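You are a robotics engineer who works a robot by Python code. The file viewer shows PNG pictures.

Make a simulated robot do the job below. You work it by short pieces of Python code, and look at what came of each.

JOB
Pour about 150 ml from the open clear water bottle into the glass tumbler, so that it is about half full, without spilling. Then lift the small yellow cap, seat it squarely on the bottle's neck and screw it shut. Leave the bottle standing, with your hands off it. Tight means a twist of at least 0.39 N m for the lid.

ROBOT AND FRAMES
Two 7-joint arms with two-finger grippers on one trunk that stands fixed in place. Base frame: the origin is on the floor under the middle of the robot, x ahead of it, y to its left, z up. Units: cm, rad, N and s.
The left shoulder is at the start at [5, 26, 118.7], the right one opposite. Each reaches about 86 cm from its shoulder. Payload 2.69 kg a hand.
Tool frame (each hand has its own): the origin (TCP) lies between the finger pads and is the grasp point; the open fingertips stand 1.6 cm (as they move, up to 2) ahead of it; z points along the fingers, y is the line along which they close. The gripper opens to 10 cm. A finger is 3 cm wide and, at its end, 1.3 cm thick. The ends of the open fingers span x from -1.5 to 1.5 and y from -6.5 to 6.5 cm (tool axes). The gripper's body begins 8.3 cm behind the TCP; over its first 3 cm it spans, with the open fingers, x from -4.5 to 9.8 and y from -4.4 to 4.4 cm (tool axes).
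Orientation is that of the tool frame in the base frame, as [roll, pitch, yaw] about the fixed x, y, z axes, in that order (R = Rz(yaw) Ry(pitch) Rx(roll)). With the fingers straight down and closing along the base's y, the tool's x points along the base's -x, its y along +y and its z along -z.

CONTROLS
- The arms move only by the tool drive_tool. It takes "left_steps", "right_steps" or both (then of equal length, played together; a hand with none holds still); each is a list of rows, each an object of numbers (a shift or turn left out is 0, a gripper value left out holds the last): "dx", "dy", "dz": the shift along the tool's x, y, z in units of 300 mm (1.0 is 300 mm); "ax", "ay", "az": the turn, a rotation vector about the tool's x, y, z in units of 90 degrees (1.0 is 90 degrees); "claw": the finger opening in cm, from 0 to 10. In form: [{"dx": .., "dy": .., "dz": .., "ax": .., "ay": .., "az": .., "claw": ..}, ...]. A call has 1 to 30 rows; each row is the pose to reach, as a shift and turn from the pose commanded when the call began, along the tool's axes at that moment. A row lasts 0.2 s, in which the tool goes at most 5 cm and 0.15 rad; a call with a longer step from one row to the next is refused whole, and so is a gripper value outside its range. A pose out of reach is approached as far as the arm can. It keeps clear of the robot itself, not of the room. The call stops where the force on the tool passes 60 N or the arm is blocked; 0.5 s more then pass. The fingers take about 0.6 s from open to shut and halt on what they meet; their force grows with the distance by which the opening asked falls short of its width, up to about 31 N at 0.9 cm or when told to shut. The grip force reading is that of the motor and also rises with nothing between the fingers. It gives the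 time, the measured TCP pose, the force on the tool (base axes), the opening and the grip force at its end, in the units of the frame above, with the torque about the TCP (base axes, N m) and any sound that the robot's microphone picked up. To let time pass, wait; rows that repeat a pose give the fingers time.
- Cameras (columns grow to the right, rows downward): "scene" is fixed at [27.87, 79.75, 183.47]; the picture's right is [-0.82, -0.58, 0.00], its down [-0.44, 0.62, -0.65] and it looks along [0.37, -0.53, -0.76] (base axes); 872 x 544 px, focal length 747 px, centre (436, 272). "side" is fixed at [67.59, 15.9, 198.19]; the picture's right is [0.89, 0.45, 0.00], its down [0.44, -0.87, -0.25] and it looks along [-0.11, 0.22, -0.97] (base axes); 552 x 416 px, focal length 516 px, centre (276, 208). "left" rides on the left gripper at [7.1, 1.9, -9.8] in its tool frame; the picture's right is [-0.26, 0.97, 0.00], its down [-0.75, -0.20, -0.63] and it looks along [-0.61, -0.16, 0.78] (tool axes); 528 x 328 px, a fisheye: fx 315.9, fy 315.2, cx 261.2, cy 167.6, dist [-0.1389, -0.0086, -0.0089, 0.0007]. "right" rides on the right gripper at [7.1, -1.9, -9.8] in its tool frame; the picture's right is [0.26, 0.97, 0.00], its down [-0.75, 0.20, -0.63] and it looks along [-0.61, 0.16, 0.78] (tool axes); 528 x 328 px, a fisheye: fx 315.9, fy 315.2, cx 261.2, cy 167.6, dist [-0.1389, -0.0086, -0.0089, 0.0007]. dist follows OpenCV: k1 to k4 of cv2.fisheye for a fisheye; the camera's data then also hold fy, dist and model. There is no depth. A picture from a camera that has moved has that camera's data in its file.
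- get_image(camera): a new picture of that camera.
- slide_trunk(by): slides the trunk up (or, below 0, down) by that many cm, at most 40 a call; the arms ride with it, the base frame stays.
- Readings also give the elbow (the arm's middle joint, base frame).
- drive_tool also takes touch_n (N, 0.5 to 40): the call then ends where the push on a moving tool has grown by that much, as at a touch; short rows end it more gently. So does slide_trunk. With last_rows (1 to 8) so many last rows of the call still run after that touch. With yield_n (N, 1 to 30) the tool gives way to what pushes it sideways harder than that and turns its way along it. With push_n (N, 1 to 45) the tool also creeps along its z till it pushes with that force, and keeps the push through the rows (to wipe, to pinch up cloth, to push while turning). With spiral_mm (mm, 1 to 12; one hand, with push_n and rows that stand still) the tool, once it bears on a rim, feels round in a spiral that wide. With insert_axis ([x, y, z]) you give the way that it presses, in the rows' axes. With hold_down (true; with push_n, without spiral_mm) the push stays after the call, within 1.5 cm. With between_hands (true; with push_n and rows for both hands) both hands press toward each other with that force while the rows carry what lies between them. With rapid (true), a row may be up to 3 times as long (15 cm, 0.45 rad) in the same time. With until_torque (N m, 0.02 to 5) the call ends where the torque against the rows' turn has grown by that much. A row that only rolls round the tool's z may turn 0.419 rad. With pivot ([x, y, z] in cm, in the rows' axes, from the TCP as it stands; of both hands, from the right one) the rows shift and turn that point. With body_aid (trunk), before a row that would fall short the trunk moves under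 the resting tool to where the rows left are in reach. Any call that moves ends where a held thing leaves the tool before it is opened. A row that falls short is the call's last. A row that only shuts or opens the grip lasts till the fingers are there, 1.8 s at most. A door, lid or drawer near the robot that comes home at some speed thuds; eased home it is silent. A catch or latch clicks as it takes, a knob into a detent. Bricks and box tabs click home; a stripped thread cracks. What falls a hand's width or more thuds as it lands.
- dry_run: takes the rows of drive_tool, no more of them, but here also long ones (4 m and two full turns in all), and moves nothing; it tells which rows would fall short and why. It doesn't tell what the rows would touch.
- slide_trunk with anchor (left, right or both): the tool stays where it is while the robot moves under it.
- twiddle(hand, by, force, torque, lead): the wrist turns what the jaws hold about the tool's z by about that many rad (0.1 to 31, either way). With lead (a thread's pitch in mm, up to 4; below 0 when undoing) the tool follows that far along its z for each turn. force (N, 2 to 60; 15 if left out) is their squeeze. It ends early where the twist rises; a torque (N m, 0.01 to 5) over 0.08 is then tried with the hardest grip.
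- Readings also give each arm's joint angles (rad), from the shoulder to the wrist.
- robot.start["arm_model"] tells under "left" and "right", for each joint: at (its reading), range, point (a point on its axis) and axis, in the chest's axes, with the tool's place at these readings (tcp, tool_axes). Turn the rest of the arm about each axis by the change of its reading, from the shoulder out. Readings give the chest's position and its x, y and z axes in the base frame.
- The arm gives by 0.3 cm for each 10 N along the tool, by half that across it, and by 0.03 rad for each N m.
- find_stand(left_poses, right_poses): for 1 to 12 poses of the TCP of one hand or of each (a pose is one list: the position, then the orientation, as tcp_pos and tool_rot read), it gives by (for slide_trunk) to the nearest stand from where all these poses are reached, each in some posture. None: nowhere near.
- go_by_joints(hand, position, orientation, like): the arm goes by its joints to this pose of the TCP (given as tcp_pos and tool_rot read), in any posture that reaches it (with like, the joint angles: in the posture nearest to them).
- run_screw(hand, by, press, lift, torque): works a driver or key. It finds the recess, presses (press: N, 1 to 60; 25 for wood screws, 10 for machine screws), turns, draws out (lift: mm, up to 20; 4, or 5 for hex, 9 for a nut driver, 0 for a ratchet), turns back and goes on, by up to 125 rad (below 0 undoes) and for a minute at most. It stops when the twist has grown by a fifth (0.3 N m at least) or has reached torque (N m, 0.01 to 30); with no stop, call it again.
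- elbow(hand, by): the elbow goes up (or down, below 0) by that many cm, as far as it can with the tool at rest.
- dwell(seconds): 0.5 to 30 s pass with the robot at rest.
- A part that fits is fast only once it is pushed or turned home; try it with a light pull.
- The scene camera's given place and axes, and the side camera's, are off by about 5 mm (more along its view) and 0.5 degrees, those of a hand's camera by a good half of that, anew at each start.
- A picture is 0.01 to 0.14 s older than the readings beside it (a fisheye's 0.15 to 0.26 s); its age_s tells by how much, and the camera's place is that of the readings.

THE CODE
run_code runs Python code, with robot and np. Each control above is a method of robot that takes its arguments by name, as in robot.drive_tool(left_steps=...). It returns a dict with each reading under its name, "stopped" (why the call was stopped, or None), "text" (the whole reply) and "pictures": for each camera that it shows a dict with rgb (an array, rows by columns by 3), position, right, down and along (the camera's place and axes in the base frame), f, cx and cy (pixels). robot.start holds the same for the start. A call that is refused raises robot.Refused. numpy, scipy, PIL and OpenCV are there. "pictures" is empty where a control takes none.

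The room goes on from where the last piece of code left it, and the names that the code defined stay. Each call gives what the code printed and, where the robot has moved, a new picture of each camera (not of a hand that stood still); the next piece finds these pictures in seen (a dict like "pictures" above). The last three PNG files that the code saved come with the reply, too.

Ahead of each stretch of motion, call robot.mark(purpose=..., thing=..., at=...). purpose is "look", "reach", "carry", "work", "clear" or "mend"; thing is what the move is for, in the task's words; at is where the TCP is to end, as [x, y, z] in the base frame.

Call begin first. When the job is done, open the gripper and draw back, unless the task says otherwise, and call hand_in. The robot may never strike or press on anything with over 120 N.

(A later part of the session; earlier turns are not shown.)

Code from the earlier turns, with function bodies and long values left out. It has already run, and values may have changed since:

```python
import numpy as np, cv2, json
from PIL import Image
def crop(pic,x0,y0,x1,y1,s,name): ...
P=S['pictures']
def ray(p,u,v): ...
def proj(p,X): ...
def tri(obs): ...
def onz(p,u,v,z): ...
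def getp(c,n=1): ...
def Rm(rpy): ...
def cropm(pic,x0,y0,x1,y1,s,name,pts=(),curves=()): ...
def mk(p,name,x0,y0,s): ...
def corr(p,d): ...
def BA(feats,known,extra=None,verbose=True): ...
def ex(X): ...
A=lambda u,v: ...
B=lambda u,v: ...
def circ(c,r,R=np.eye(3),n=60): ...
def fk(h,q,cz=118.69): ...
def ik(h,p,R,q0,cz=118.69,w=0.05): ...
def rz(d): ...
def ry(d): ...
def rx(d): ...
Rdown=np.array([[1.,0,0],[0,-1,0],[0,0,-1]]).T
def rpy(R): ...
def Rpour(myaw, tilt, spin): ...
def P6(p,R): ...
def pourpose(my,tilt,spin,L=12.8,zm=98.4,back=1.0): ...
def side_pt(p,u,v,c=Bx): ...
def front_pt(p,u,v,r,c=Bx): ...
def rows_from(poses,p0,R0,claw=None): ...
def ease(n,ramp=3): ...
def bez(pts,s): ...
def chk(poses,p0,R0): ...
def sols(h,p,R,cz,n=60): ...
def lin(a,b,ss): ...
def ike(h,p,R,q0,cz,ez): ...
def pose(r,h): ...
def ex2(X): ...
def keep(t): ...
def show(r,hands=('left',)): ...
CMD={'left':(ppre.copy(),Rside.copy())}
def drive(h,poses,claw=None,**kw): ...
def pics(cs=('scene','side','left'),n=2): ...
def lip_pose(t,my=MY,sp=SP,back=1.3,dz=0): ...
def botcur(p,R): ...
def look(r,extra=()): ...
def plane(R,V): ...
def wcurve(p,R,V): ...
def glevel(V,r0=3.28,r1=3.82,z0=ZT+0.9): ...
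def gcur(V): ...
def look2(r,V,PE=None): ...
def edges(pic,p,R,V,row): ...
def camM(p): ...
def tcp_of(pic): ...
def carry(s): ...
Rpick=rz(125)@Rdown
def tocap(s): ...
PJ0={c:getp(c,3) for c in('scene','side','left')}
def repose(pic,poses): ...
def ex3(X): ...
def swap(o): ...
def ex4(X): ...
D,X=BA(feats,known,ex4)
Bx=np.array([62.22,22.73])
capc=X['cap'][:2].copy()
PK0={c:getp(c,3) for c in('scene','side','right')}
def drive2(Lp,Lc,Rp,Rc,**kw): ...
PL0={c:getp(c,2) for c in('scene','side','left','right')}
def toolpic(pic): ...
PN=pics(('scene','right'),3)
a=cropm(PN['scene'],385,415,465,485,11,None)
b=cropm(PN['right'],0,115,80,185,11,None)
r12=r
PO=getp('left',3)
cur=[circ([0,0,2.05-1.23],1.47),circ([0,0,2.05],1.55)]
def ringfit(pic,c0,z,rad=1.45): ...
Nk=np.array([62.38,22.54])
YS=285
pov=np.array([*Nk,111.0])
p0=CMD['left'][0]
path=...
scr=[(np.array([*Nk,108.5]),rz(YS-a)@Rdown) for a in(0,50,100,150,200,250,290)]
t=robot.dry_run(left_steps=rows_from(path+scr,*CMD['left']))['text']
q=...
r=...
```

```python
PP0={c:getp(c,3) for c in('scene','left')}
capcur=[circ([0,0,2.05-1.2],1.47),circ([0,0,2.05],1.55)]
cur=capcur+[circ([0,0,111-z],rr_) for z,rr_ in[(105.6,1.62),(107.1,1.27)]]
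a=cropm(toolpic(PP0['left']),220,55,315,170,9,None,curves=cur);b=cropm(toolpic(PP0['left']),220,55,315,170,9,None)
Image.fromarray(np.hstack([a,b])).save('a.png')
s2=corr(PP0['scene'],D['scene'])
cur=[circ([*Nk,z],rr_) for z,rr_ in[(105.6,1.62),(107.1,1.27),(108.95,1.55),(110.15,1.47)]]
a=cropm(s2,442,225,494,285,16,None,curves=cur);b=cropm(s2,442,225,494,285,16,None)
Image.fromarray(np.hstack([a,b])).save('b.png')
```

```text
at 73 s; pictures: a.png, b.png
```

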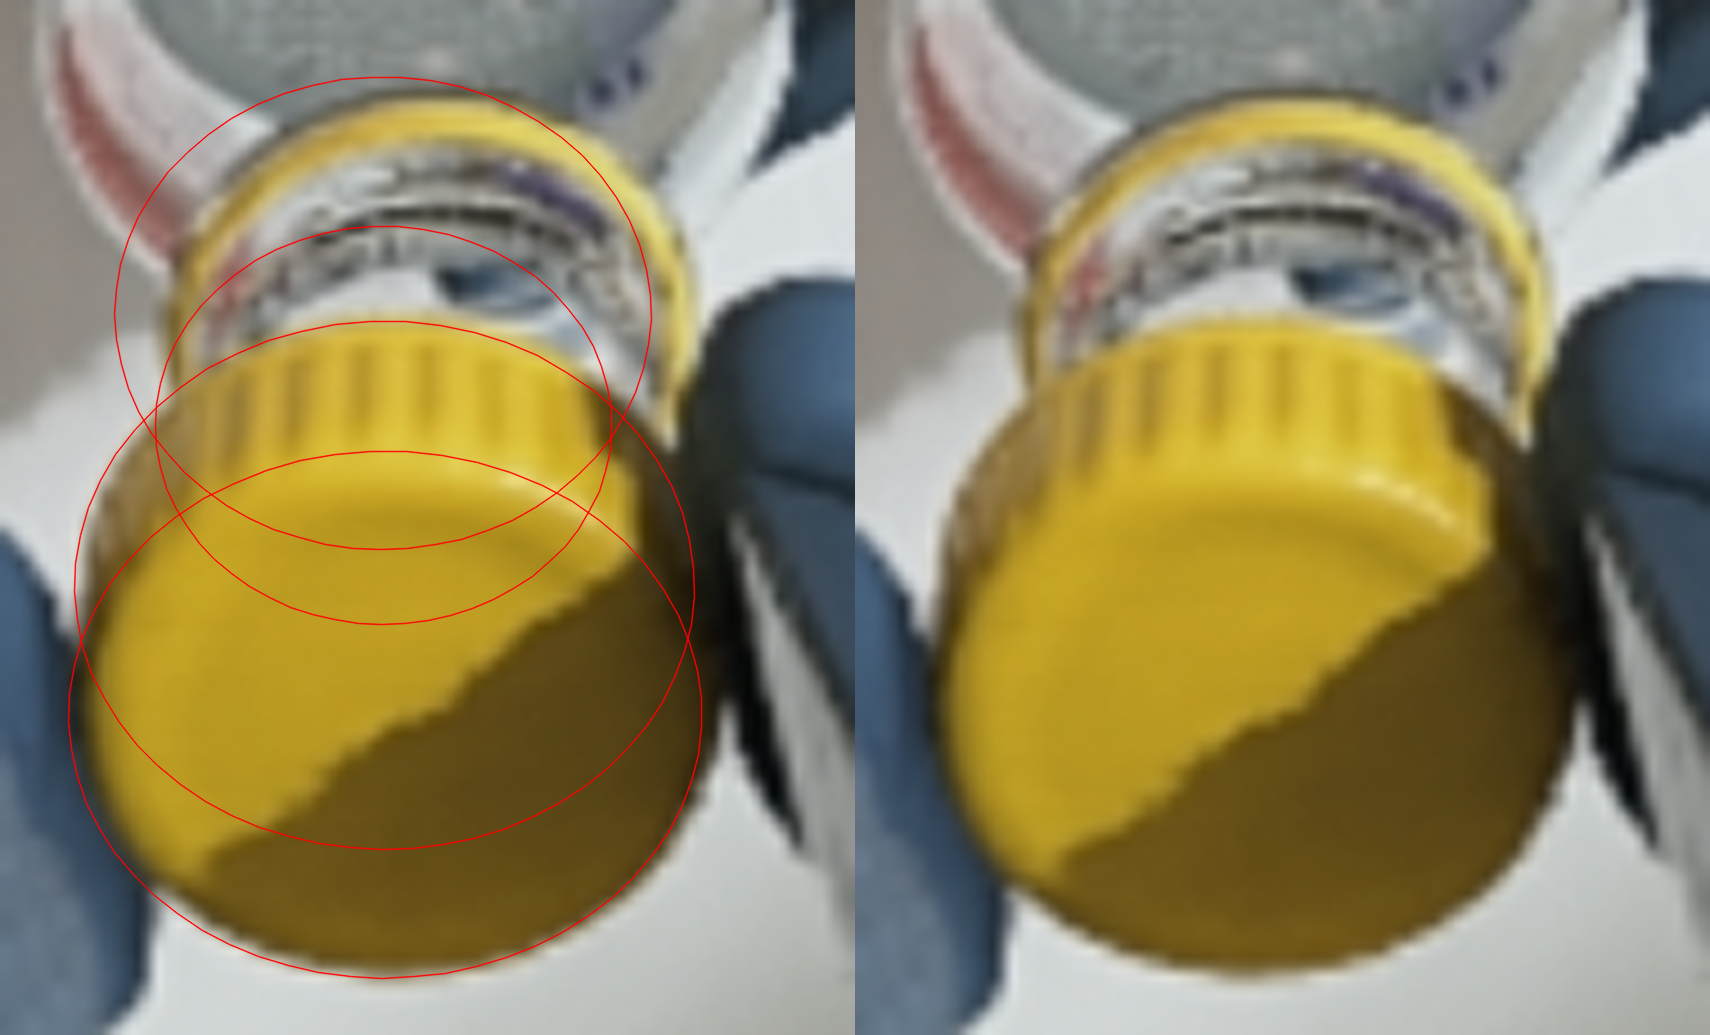

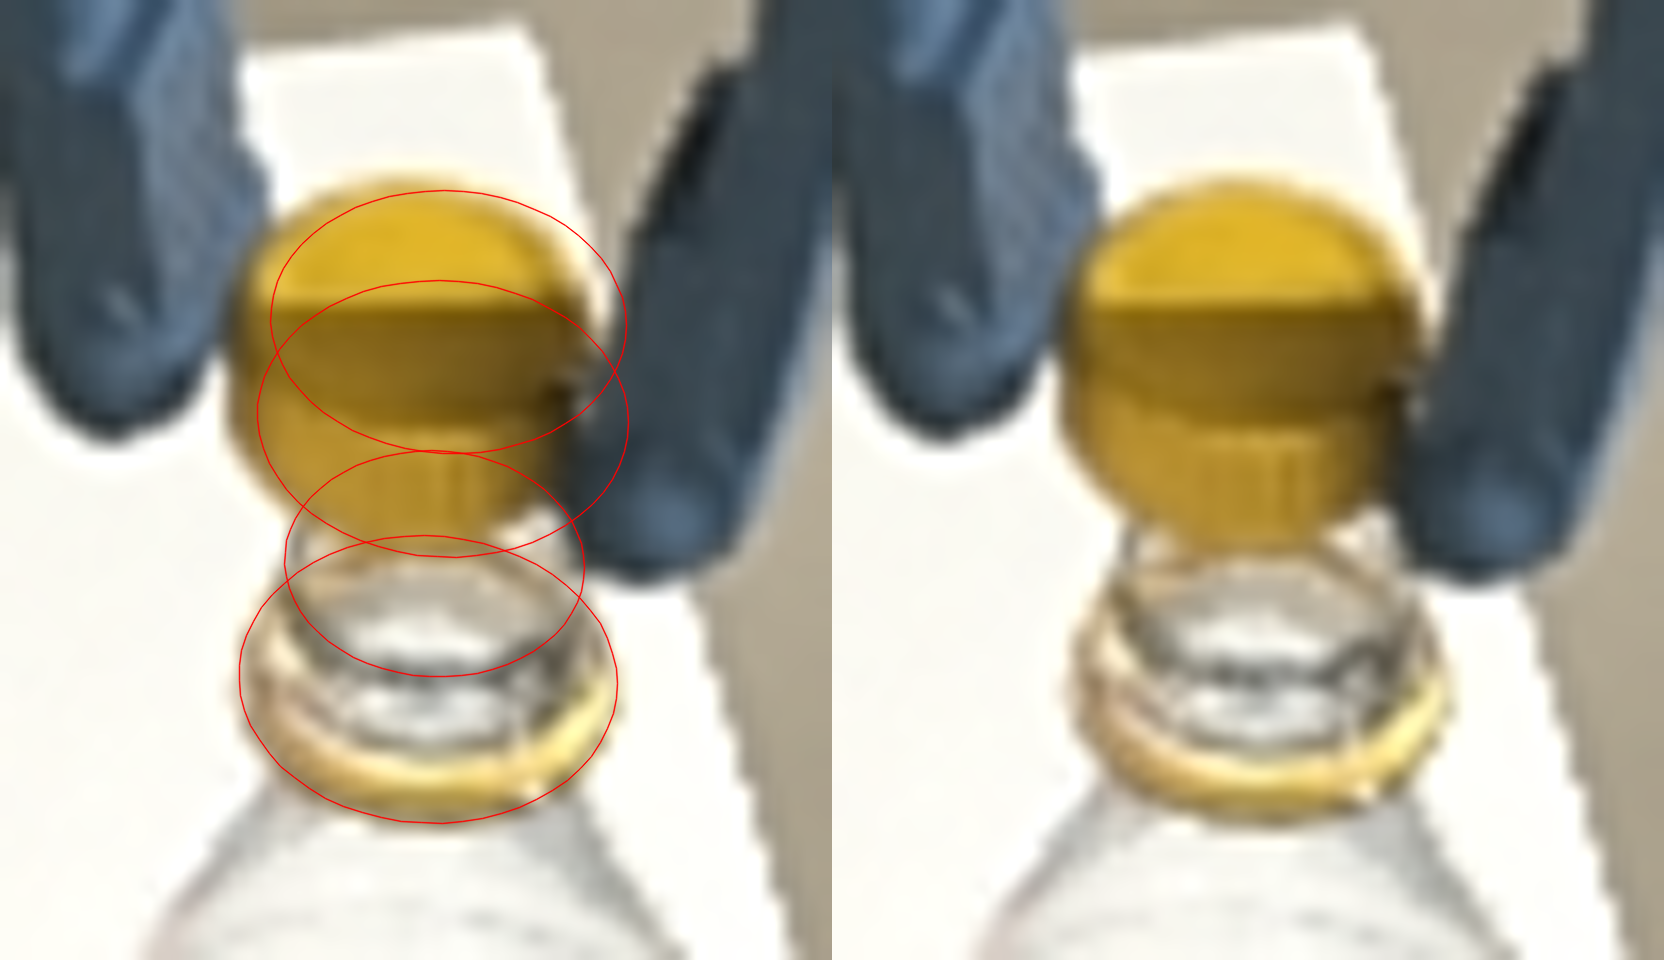

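```python
tgt=np.array([Nk[0]-0.25,Nk[1]+0.02,109.5]);RS=CMD['left'][1]
r=drive('left',lin(CMD['left'],(tgt,RS),[.3,.65,.9,1]));show(r);r14=r
def look3(zt,extra=0):
    PQ={c:getp(c,3) for c in('scene','left')}
    o=np.array([-0.26,0.97,0])*0.083
    cur=[c+o for c in capcur+[circ([0,0,zt-z],rr_) for z,rr_ in[(105.6,1.62)]]]
    a=cropm(toolpic(PQ['left']),220,55,315,170,9,None,curves=cur);b=cropm(toolpic(PQ['left']),220,55,315,170,9,None)
    Image.fromarray(np.hstack([a,b])).save('a.png')
    s2=corr(PQ['scene'],D['scene'])
    cur=[circ([*Nk,z],rr_) for z,rr_ in[(105.6,1.62),(zt-2.05,1.55),(zt-0.85,1.47)]]
    a=cropm(s2,442,230,494,290,16,None,curves=cur);b=cropm(s2,442,230,494,290,16,None)
    Image.fromarray(np.hstack([a,b])).save('b.png');return PQ
PQ=look3(109.5)
```

```text
err [-0.03  0.17  0.02] [-0.18 -0.2   0.  ]
t 74.0 stopped None
left_tcp_pos: [62.1, 22.73, 109.52]
left_tool_rot: [-3.139, -0.004, -1.309]
left_contact_force: [-0.8, 0.1, 0.1]
left_moment: [-0.01, 0.02, 0.02]
left_opening: 3.11
left_gripper_force: 29.6
left_joint angles: [1.967, 0.349, -1.651, 0.822, 1.812, -1.861, 2.33]
left_elbow: [34.18, 35.18, 120.3]
left joints allow a turn about the tool's z of: [5.236, -0.698]
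chest position: [0.02, -0.01, 108.27]
at 74 s; pictures: scene, left, side, a.png, b.png
```

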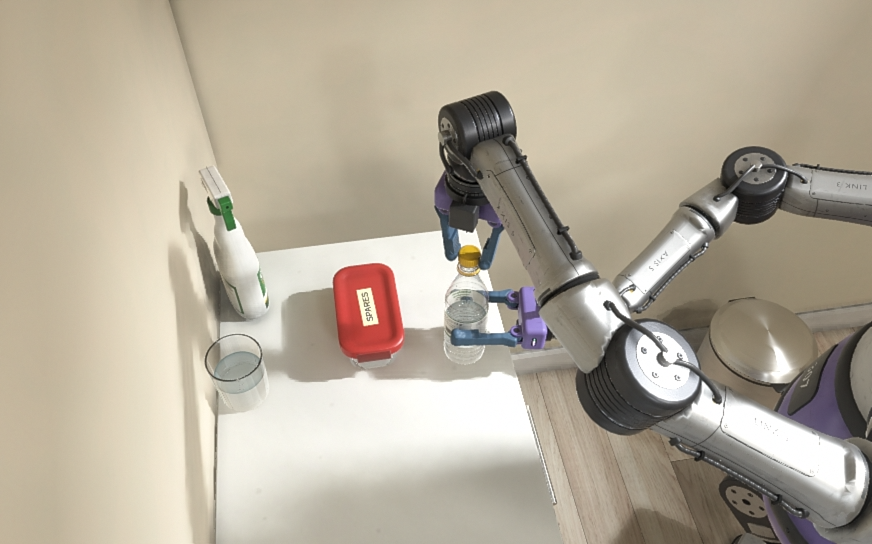

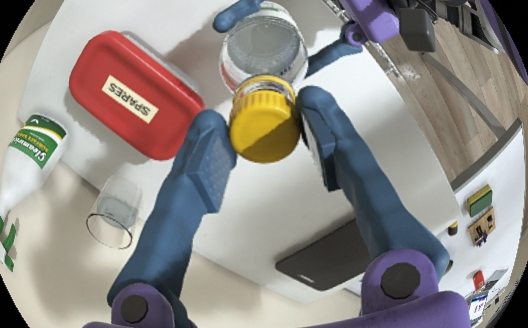

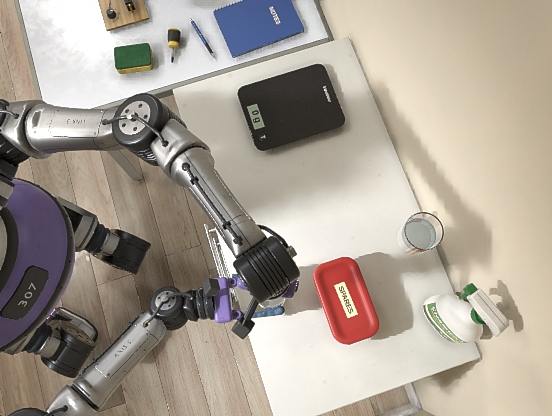

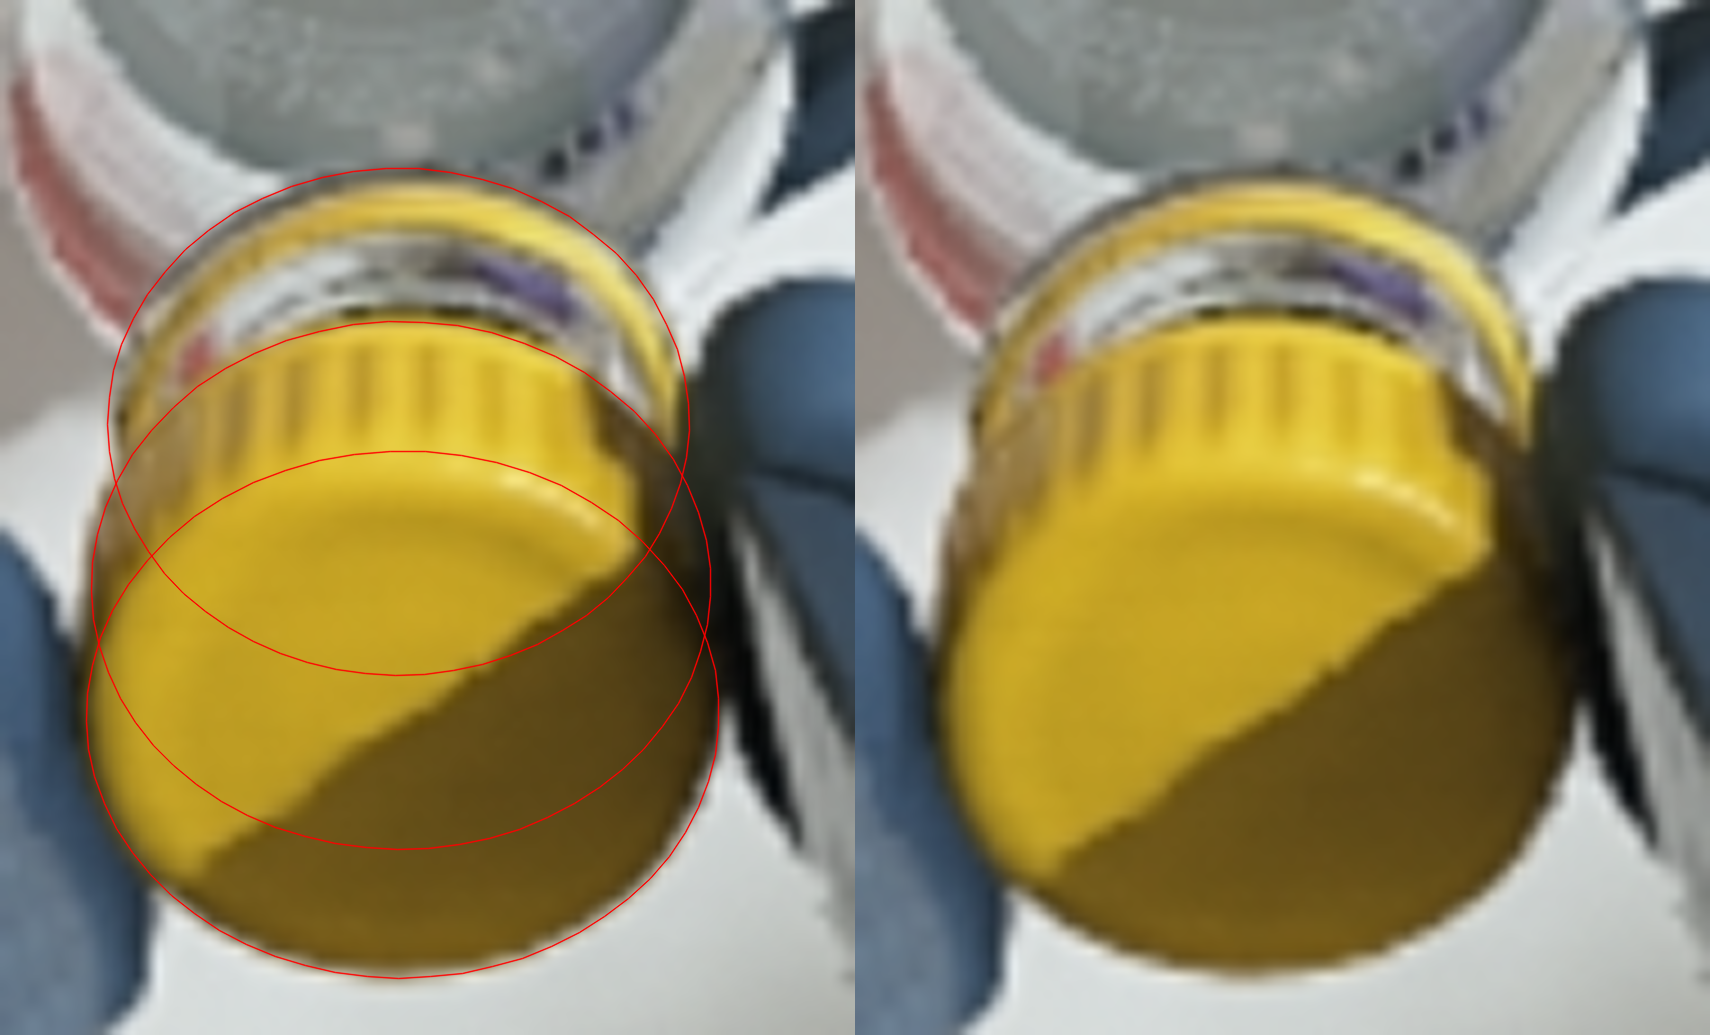

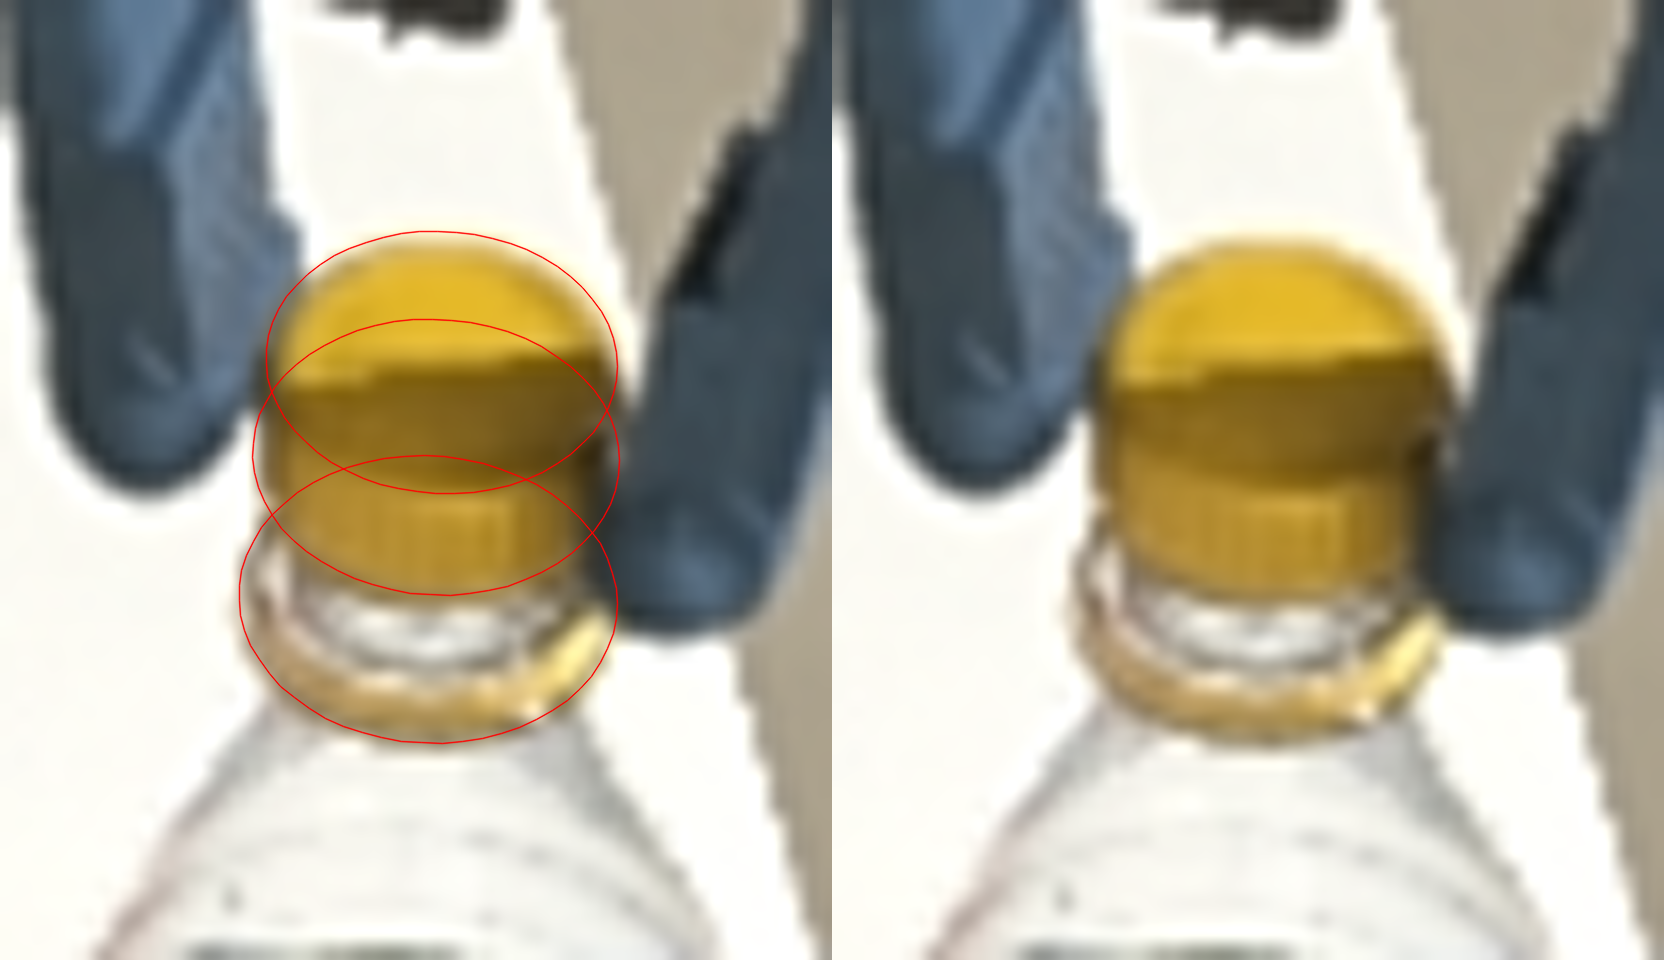

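```python
p0,R0=CMD['left']
r=drive('left',[(p0-[0,0,0.13*(i+1)],R0) for i in range(13)],touch_n=4);show(r,('left','right'));r15=r
PQ=look3(r['left_tcp_pos'][2])
```

```text
err [-0.03 -0.03  0.74] [-0.07 -0.17  0.06]
t 76.5 stopped stopped in row 10 (left hand): the force on the tool changed by as much as was asked; the commanded pose now lies on the row's line, as far along as the tool got
left_tcp_pos: [62.1, 22.53, 108.55]
left_tool_rot: [-3.139, -0.002, -1.308]
left_contact_force: [-0.6, 0.2, 0.1]
left_moment: [0.09, 0.02, 0.03]
left_opening: 3.11
left_gripper_force: 29.7
left_joint angles: [1.953, 0.361, -1.648, 0.85, 1.805, -1.847, 2.342]
left_elbow: [34.24, 35.71, 119.49]
right_tcp_pos: [62.52, 22.71, 94.48]
right_tool_rot: [-0.674, -1.568, -1.854]
right_contact_force: [-0.8, 0.2, -0.1]
right_moment: [-0.09, -0.05, 0.02]
right_opening: 5.72
right_gripper_force: 31.0
right_joint angles: [1.436, -0.168, -1.847, 1.155, -0.328, -0.775, -1.154]
right_elbow: [36.93, -18.37, 103.44]
left joints allow a turn about the tool's z of: [5.236, -0.698]
chest position: [0.02, -0.02, 108.27]
stopped in row 10 (left hand): the force on the tool changed by as much as was asked; the commanded pose now lies on the row's line, as far along as the tool got
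at 76 s; pictures: scene, right, left, side, a.png, b.png
```

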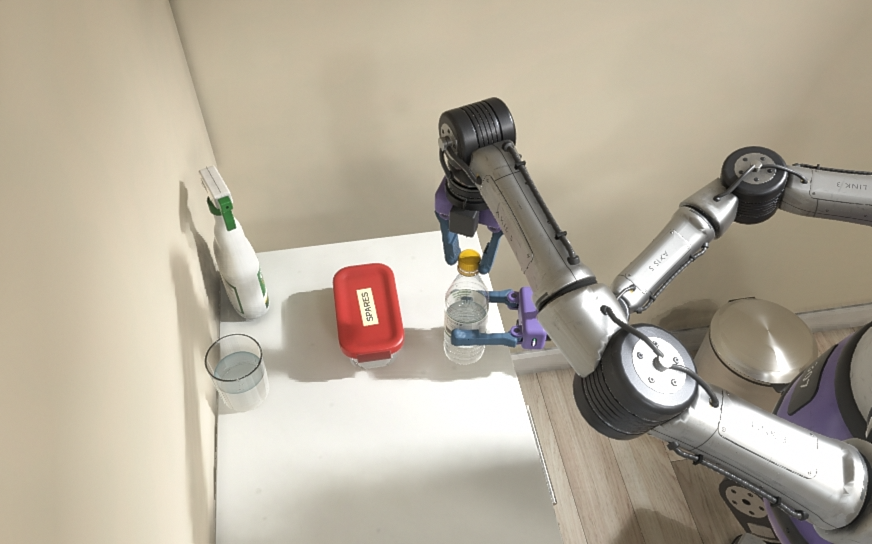

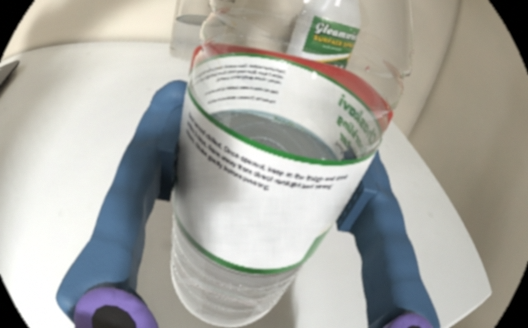

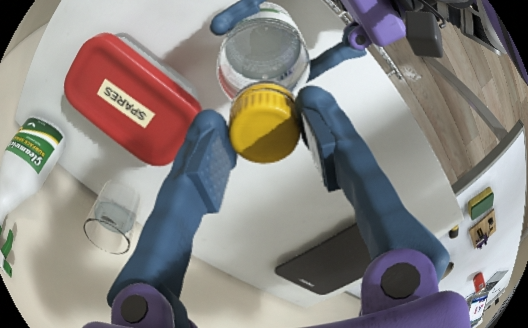

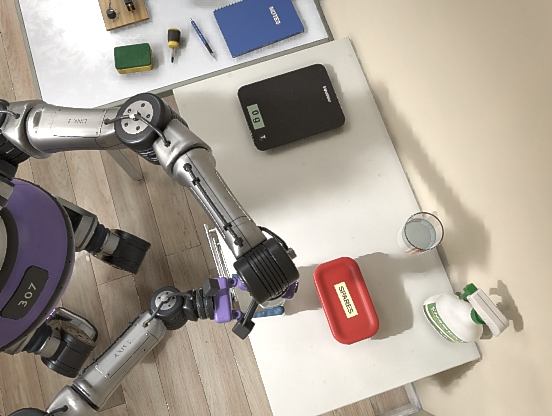

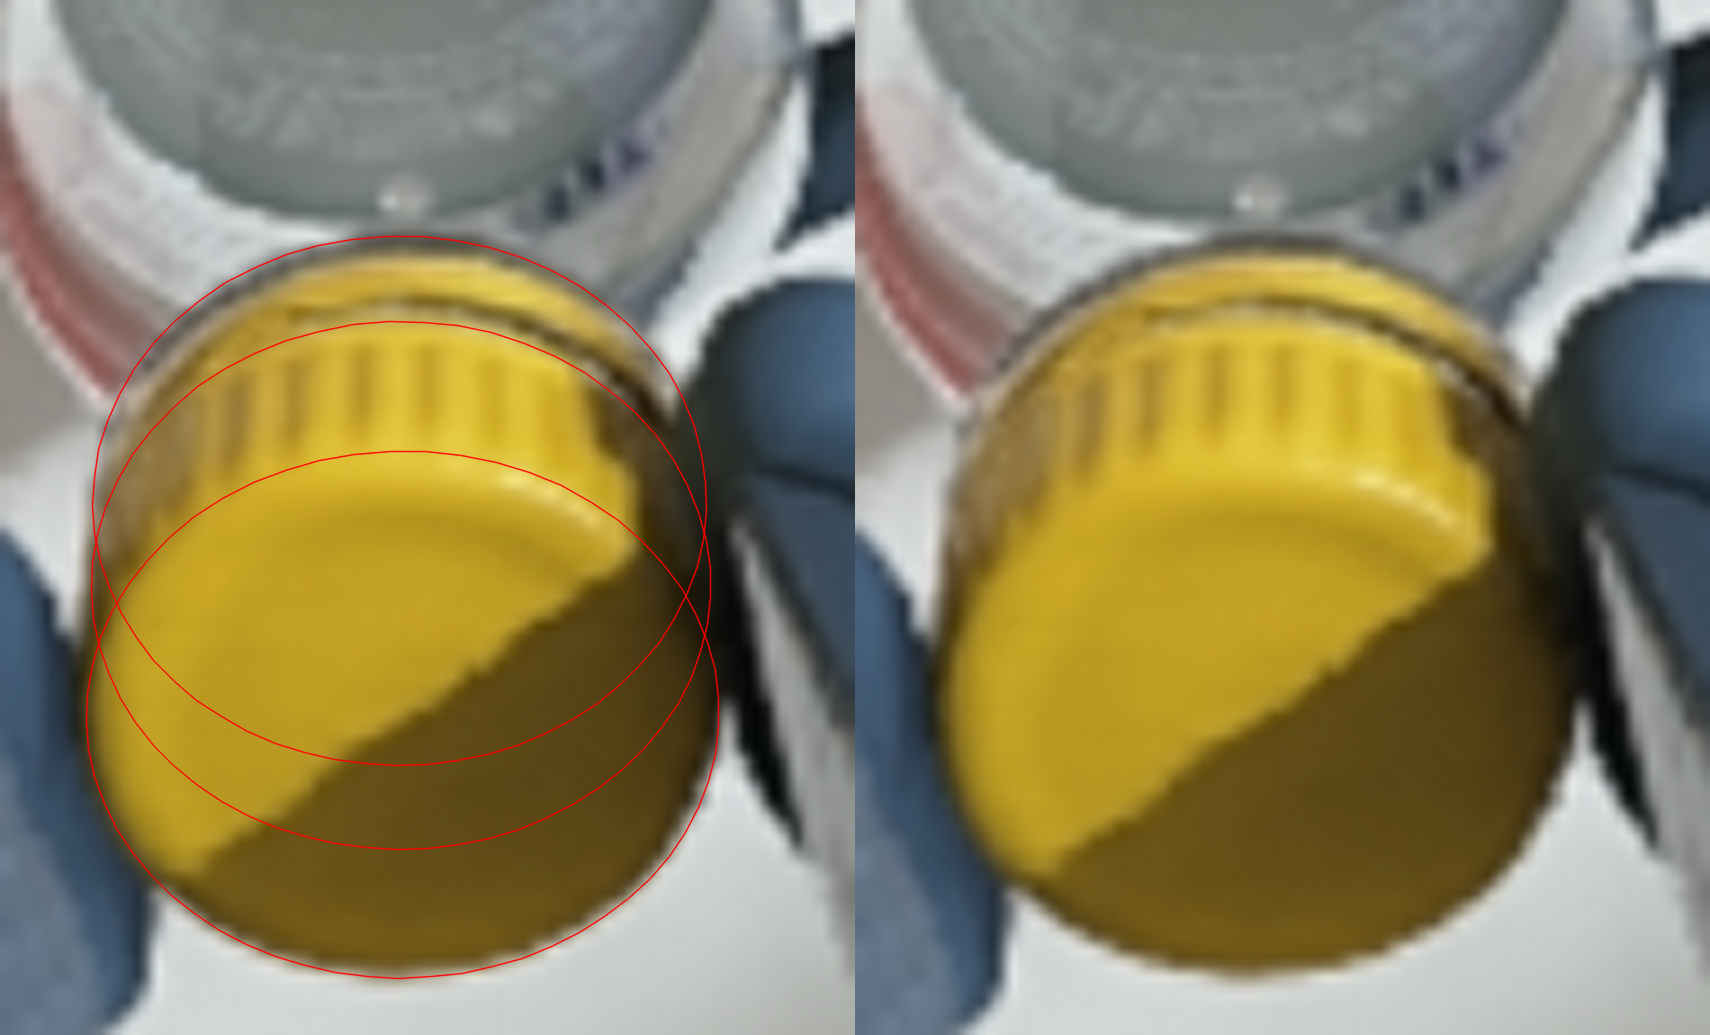

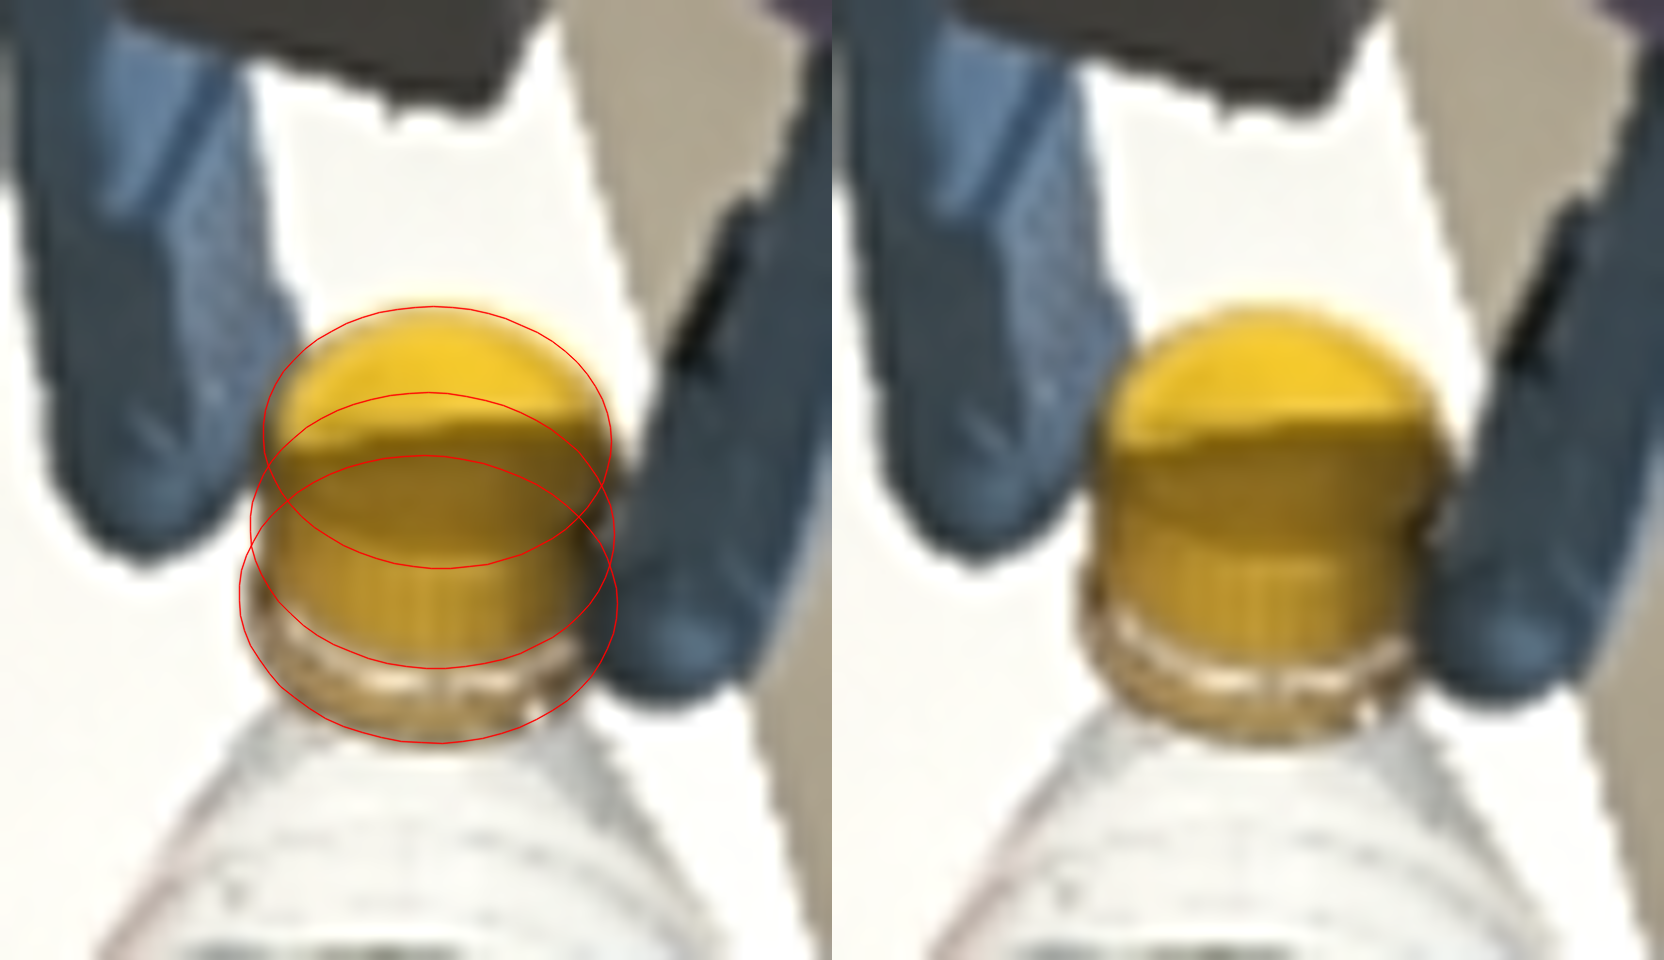

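```python
robot.mark(purpose='work',thing='screw the small yellow cap shut',at=[62.1,22.55,108.25])
ang=5.0*ease(26,1)
rows=[{'az':float(a/(np.pi/2))} for a in ang]
t=robot.dry_run(left_steps=rows)['text'];print(t)
assert 'every row' in t
r=robot.drive_tool(left_steps=rows,push_n=5,until_torque=0.2);show(r,('left','right'));r16=r
print('yaw',np.degrees(r['left_tool_rot'][2])%360)
PQ=look3(r['left_tcp_pos'][2])
```

```text
every row is in reach
t 81.8 stopped stopped in row 24 (left hand): the torque grew by the amount asked; the commanded pose is now the measured one
left_tcp_pos: [62.01, 22.46, 108.29]
left_tool_rot: [3.14, 0.0, 0.565]
left_contact_force: [-0.8, 0.0, 0.8]
left_moment: [-0.03, 0.03, -0.36]
left_opening: 3.11
left_gripper_force: 29.6
left_joint angles: [1.819, 0.353, -1.326, 0.857, 1.534, -1.969, -2.053]
left_elbow: [35.42, 35.82, 116.67]
right_tcp_pos: [62.52, 22.71, 94.47]
right_tool_rot: [-1.726, -1.57, -0.795]
right_contact_force: [0.6, 0.3, 0.9]
right_moment: [-0.02, 0.01, 0.39]
right_opening: 5.72
right_gripper_force: 30.9
right_joint angles: [1.438, -0.166, -1.847, 1.157, -0.326, -0.768, -1.155]
right_elbow: [36.8, -18.99, 103.45]
left joints allow a turn about the tool's z of: [0.873, -5.061]
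chest position: [0.02, -0.02, 108.26]
stopped in row 24 (left hand): the torque grew by the amount asked; the commanded pose is now the measured one
yaw 32.37211542489151
at 82 s; pictures: scene, right, left, side, a.png, b.png
```

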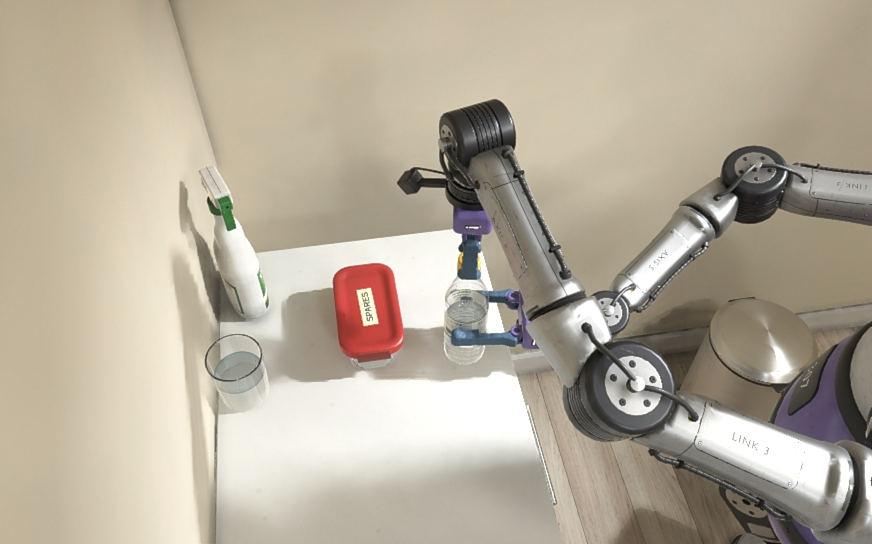

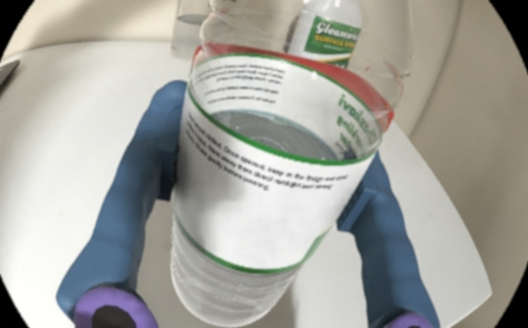

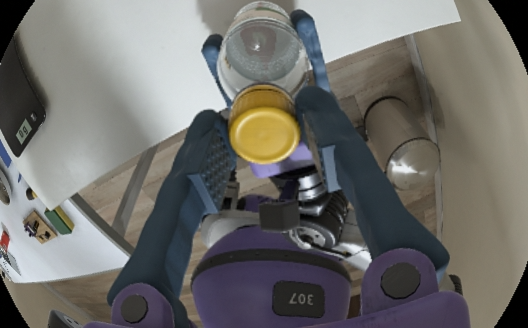

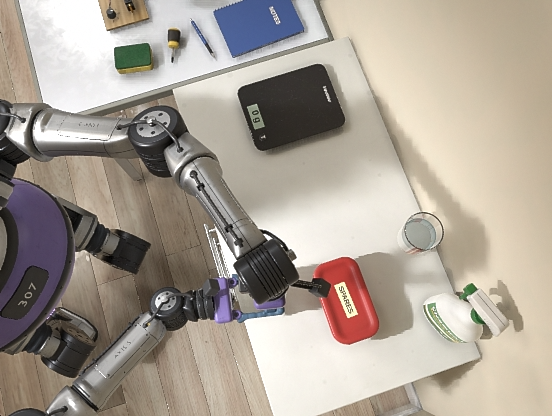

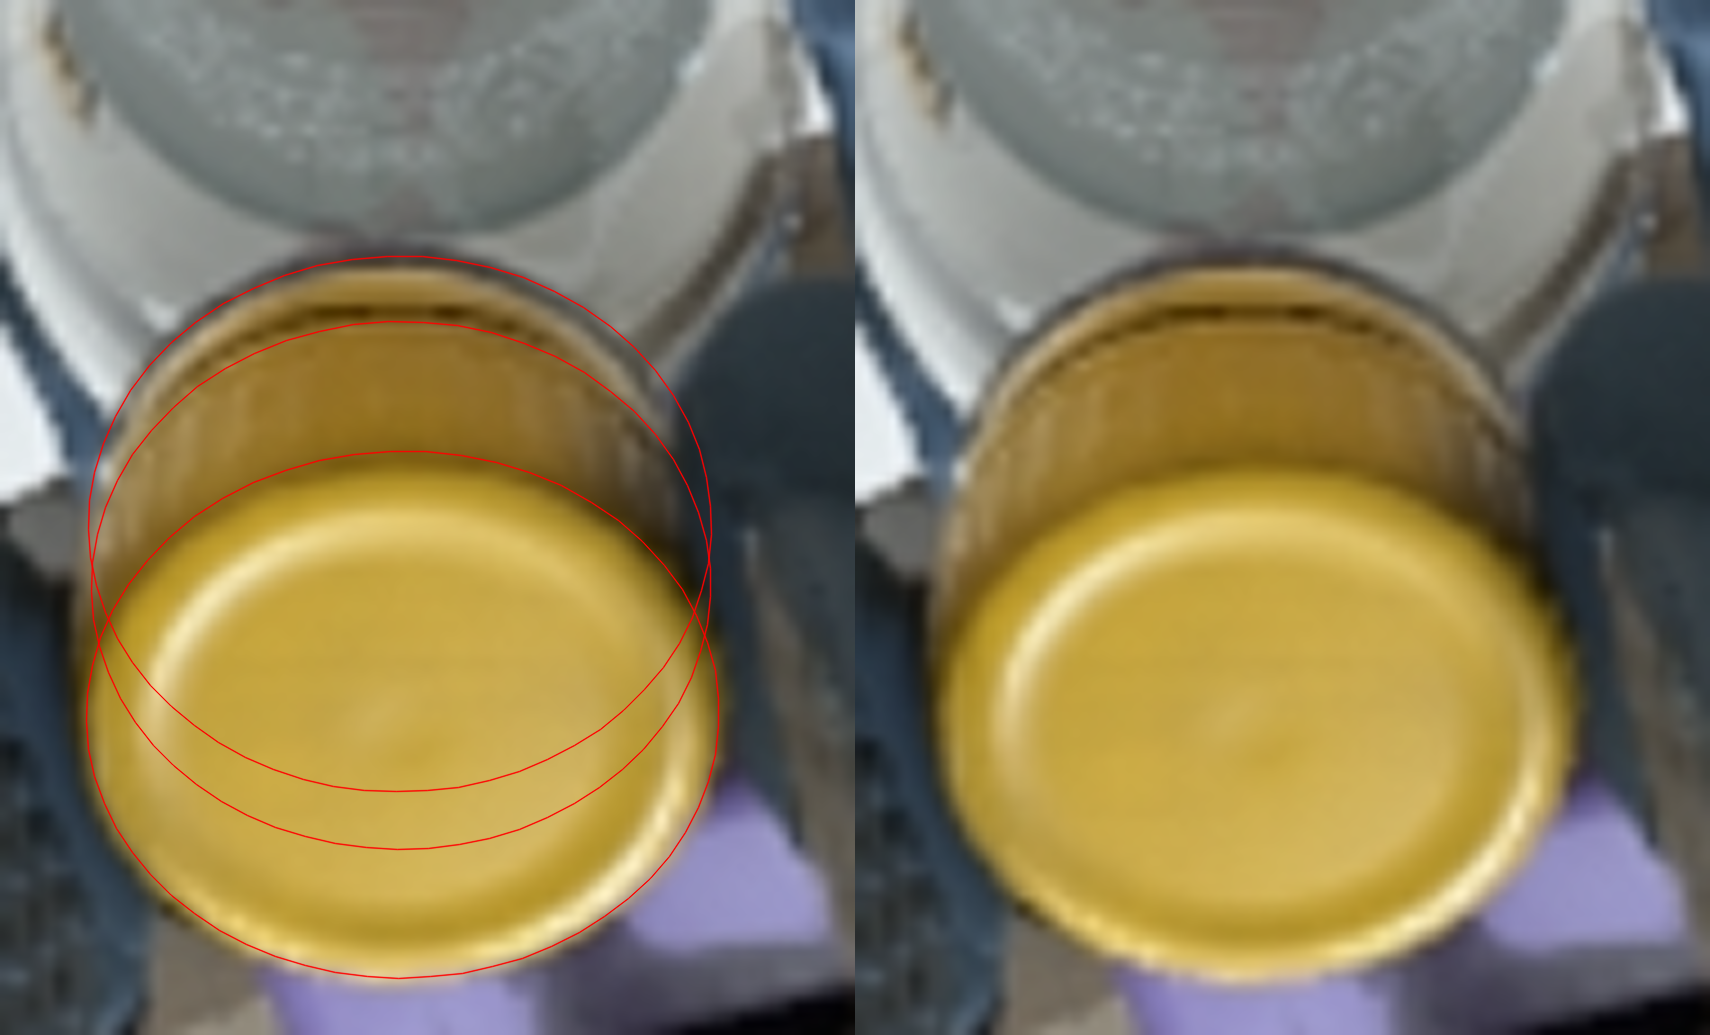

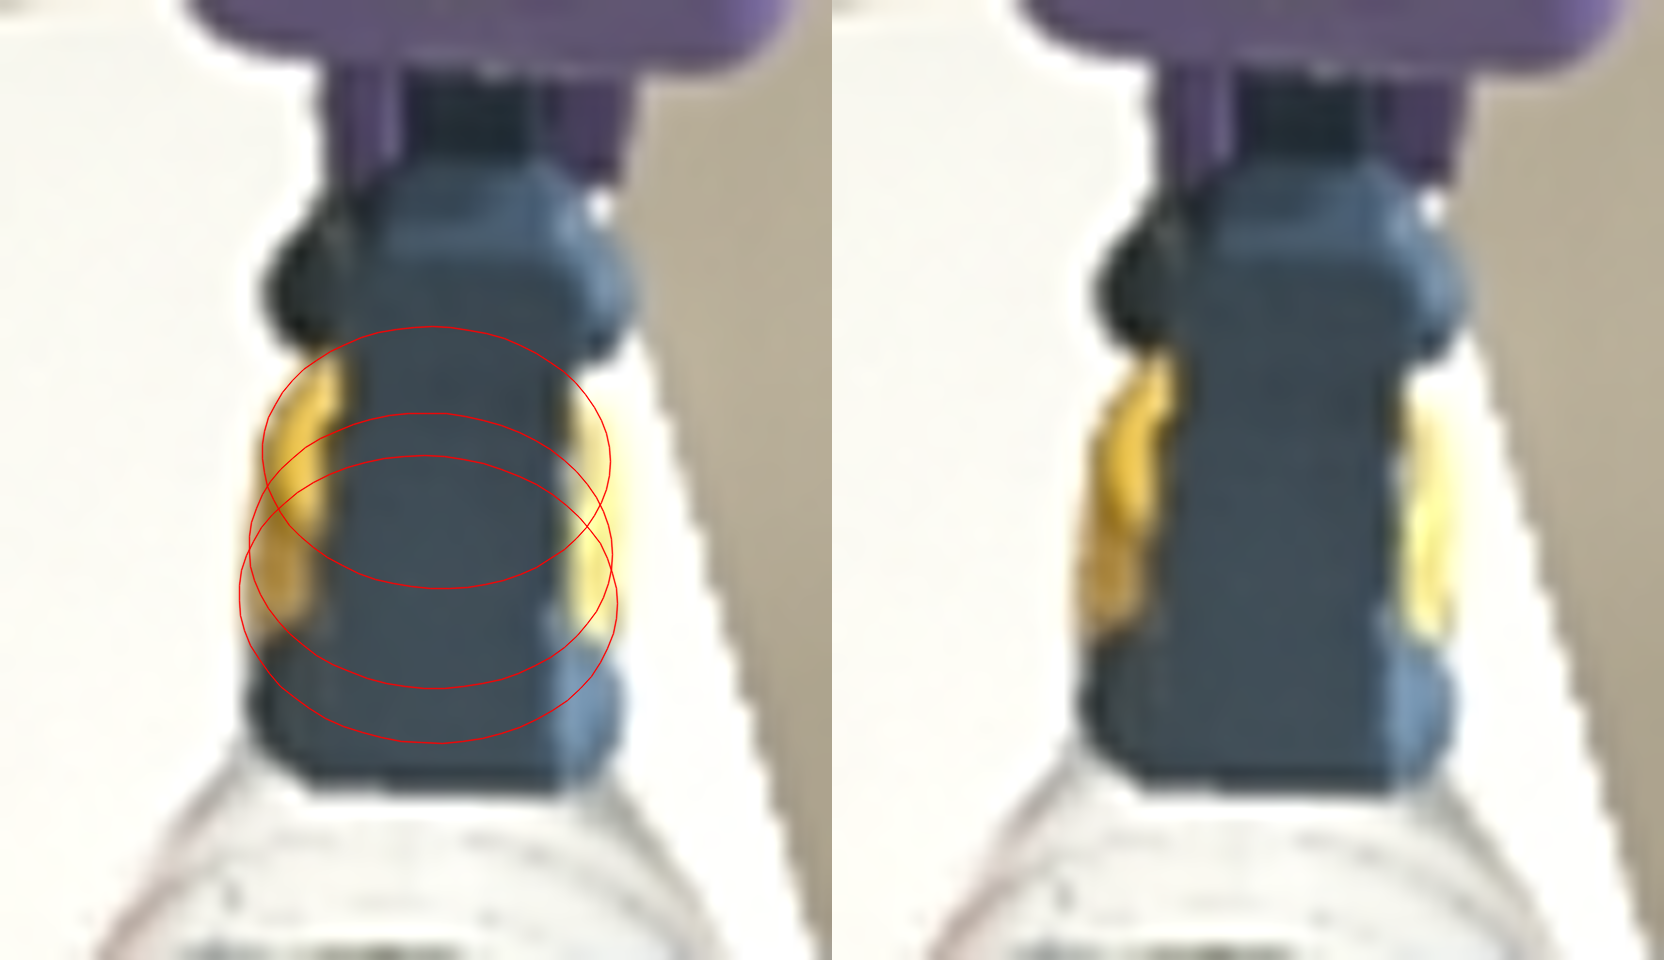

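```python
tot=0;step=0.12
while tot<0.5:
    r=robot.drive_tool(left_steps=[{'az':float(step*k/3/(np.pi/2)),'dz':float(step*k/3*0.045/30)} for k in(1,2,3)]);tot+=step
    m=(r['left_moment'][2]-r['right_moment'][2])/2
    print(round(tot,2),'yaw',round(np.degrees(r['left_tool_rot'][2]),1),r['left_moment'],r['right_moment'],r['left_contact_force'],r['left_tcp_pos'],r['stopped'])
    if m>=0.53 or r['stopped']: break
    step=0.08
show(r,('left','right'));r17=r
PQ2=look3(r['left_tcp_pos'][2])
```

```text
0.12 yaw 27.2 [-0.03, -0.01, 0.47] [-0.06, 0.0, -0.48] [-0.6, -0.4, 2.4] [62.03, 22.48, 108.29] None
0.2 yaw 23.3 [0.0, 0.07, 0.59] [0.0, 0.01, -0.52] [0.5, 0.7, 2.3] [62.01, 22.47, 108.28] None
t 83.5 stopped None
left_tcp_pos: [62.01, 22.47, 108.28]
left_tool_rot: [-3.141, 0.0, 0.406]
left_contact_force: [0.5, 0.7, 2.3]
left_moment: [0.0, 0.07, 0.59]
left_opening: 3.11
left_gripper_force: 28.6
left_joint angles: [1.85, 0.36, -1.408, 0.857, 1.604, -1.936, -2.211]
left_elbow: [35.22, 35.73, 117.11]
right_tcp_pos: [62.54, 22.71, 94.47]
right_tool_rot: [-1.669, -1.568, -0.882]
right_contact_force: [-0.8, 0.6, -0.2]
right_moment: [0.0, 0.01, -0.52]
right_opening: 5.72
right_gripper_force: 30.5
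right_joint angles: [1.436, -0.18, -1.845, 1.15, -0.305, -0.801, -1.171]
right_elbow: [36.86, -18.15, 103.46]
left joints allow a turn about the tool's z of: [0.698, -5.236]
chest position: [0.0, -0.02, 108.28]
at 84 s; pictures: scene, right, left, side, a.png, b.png
```

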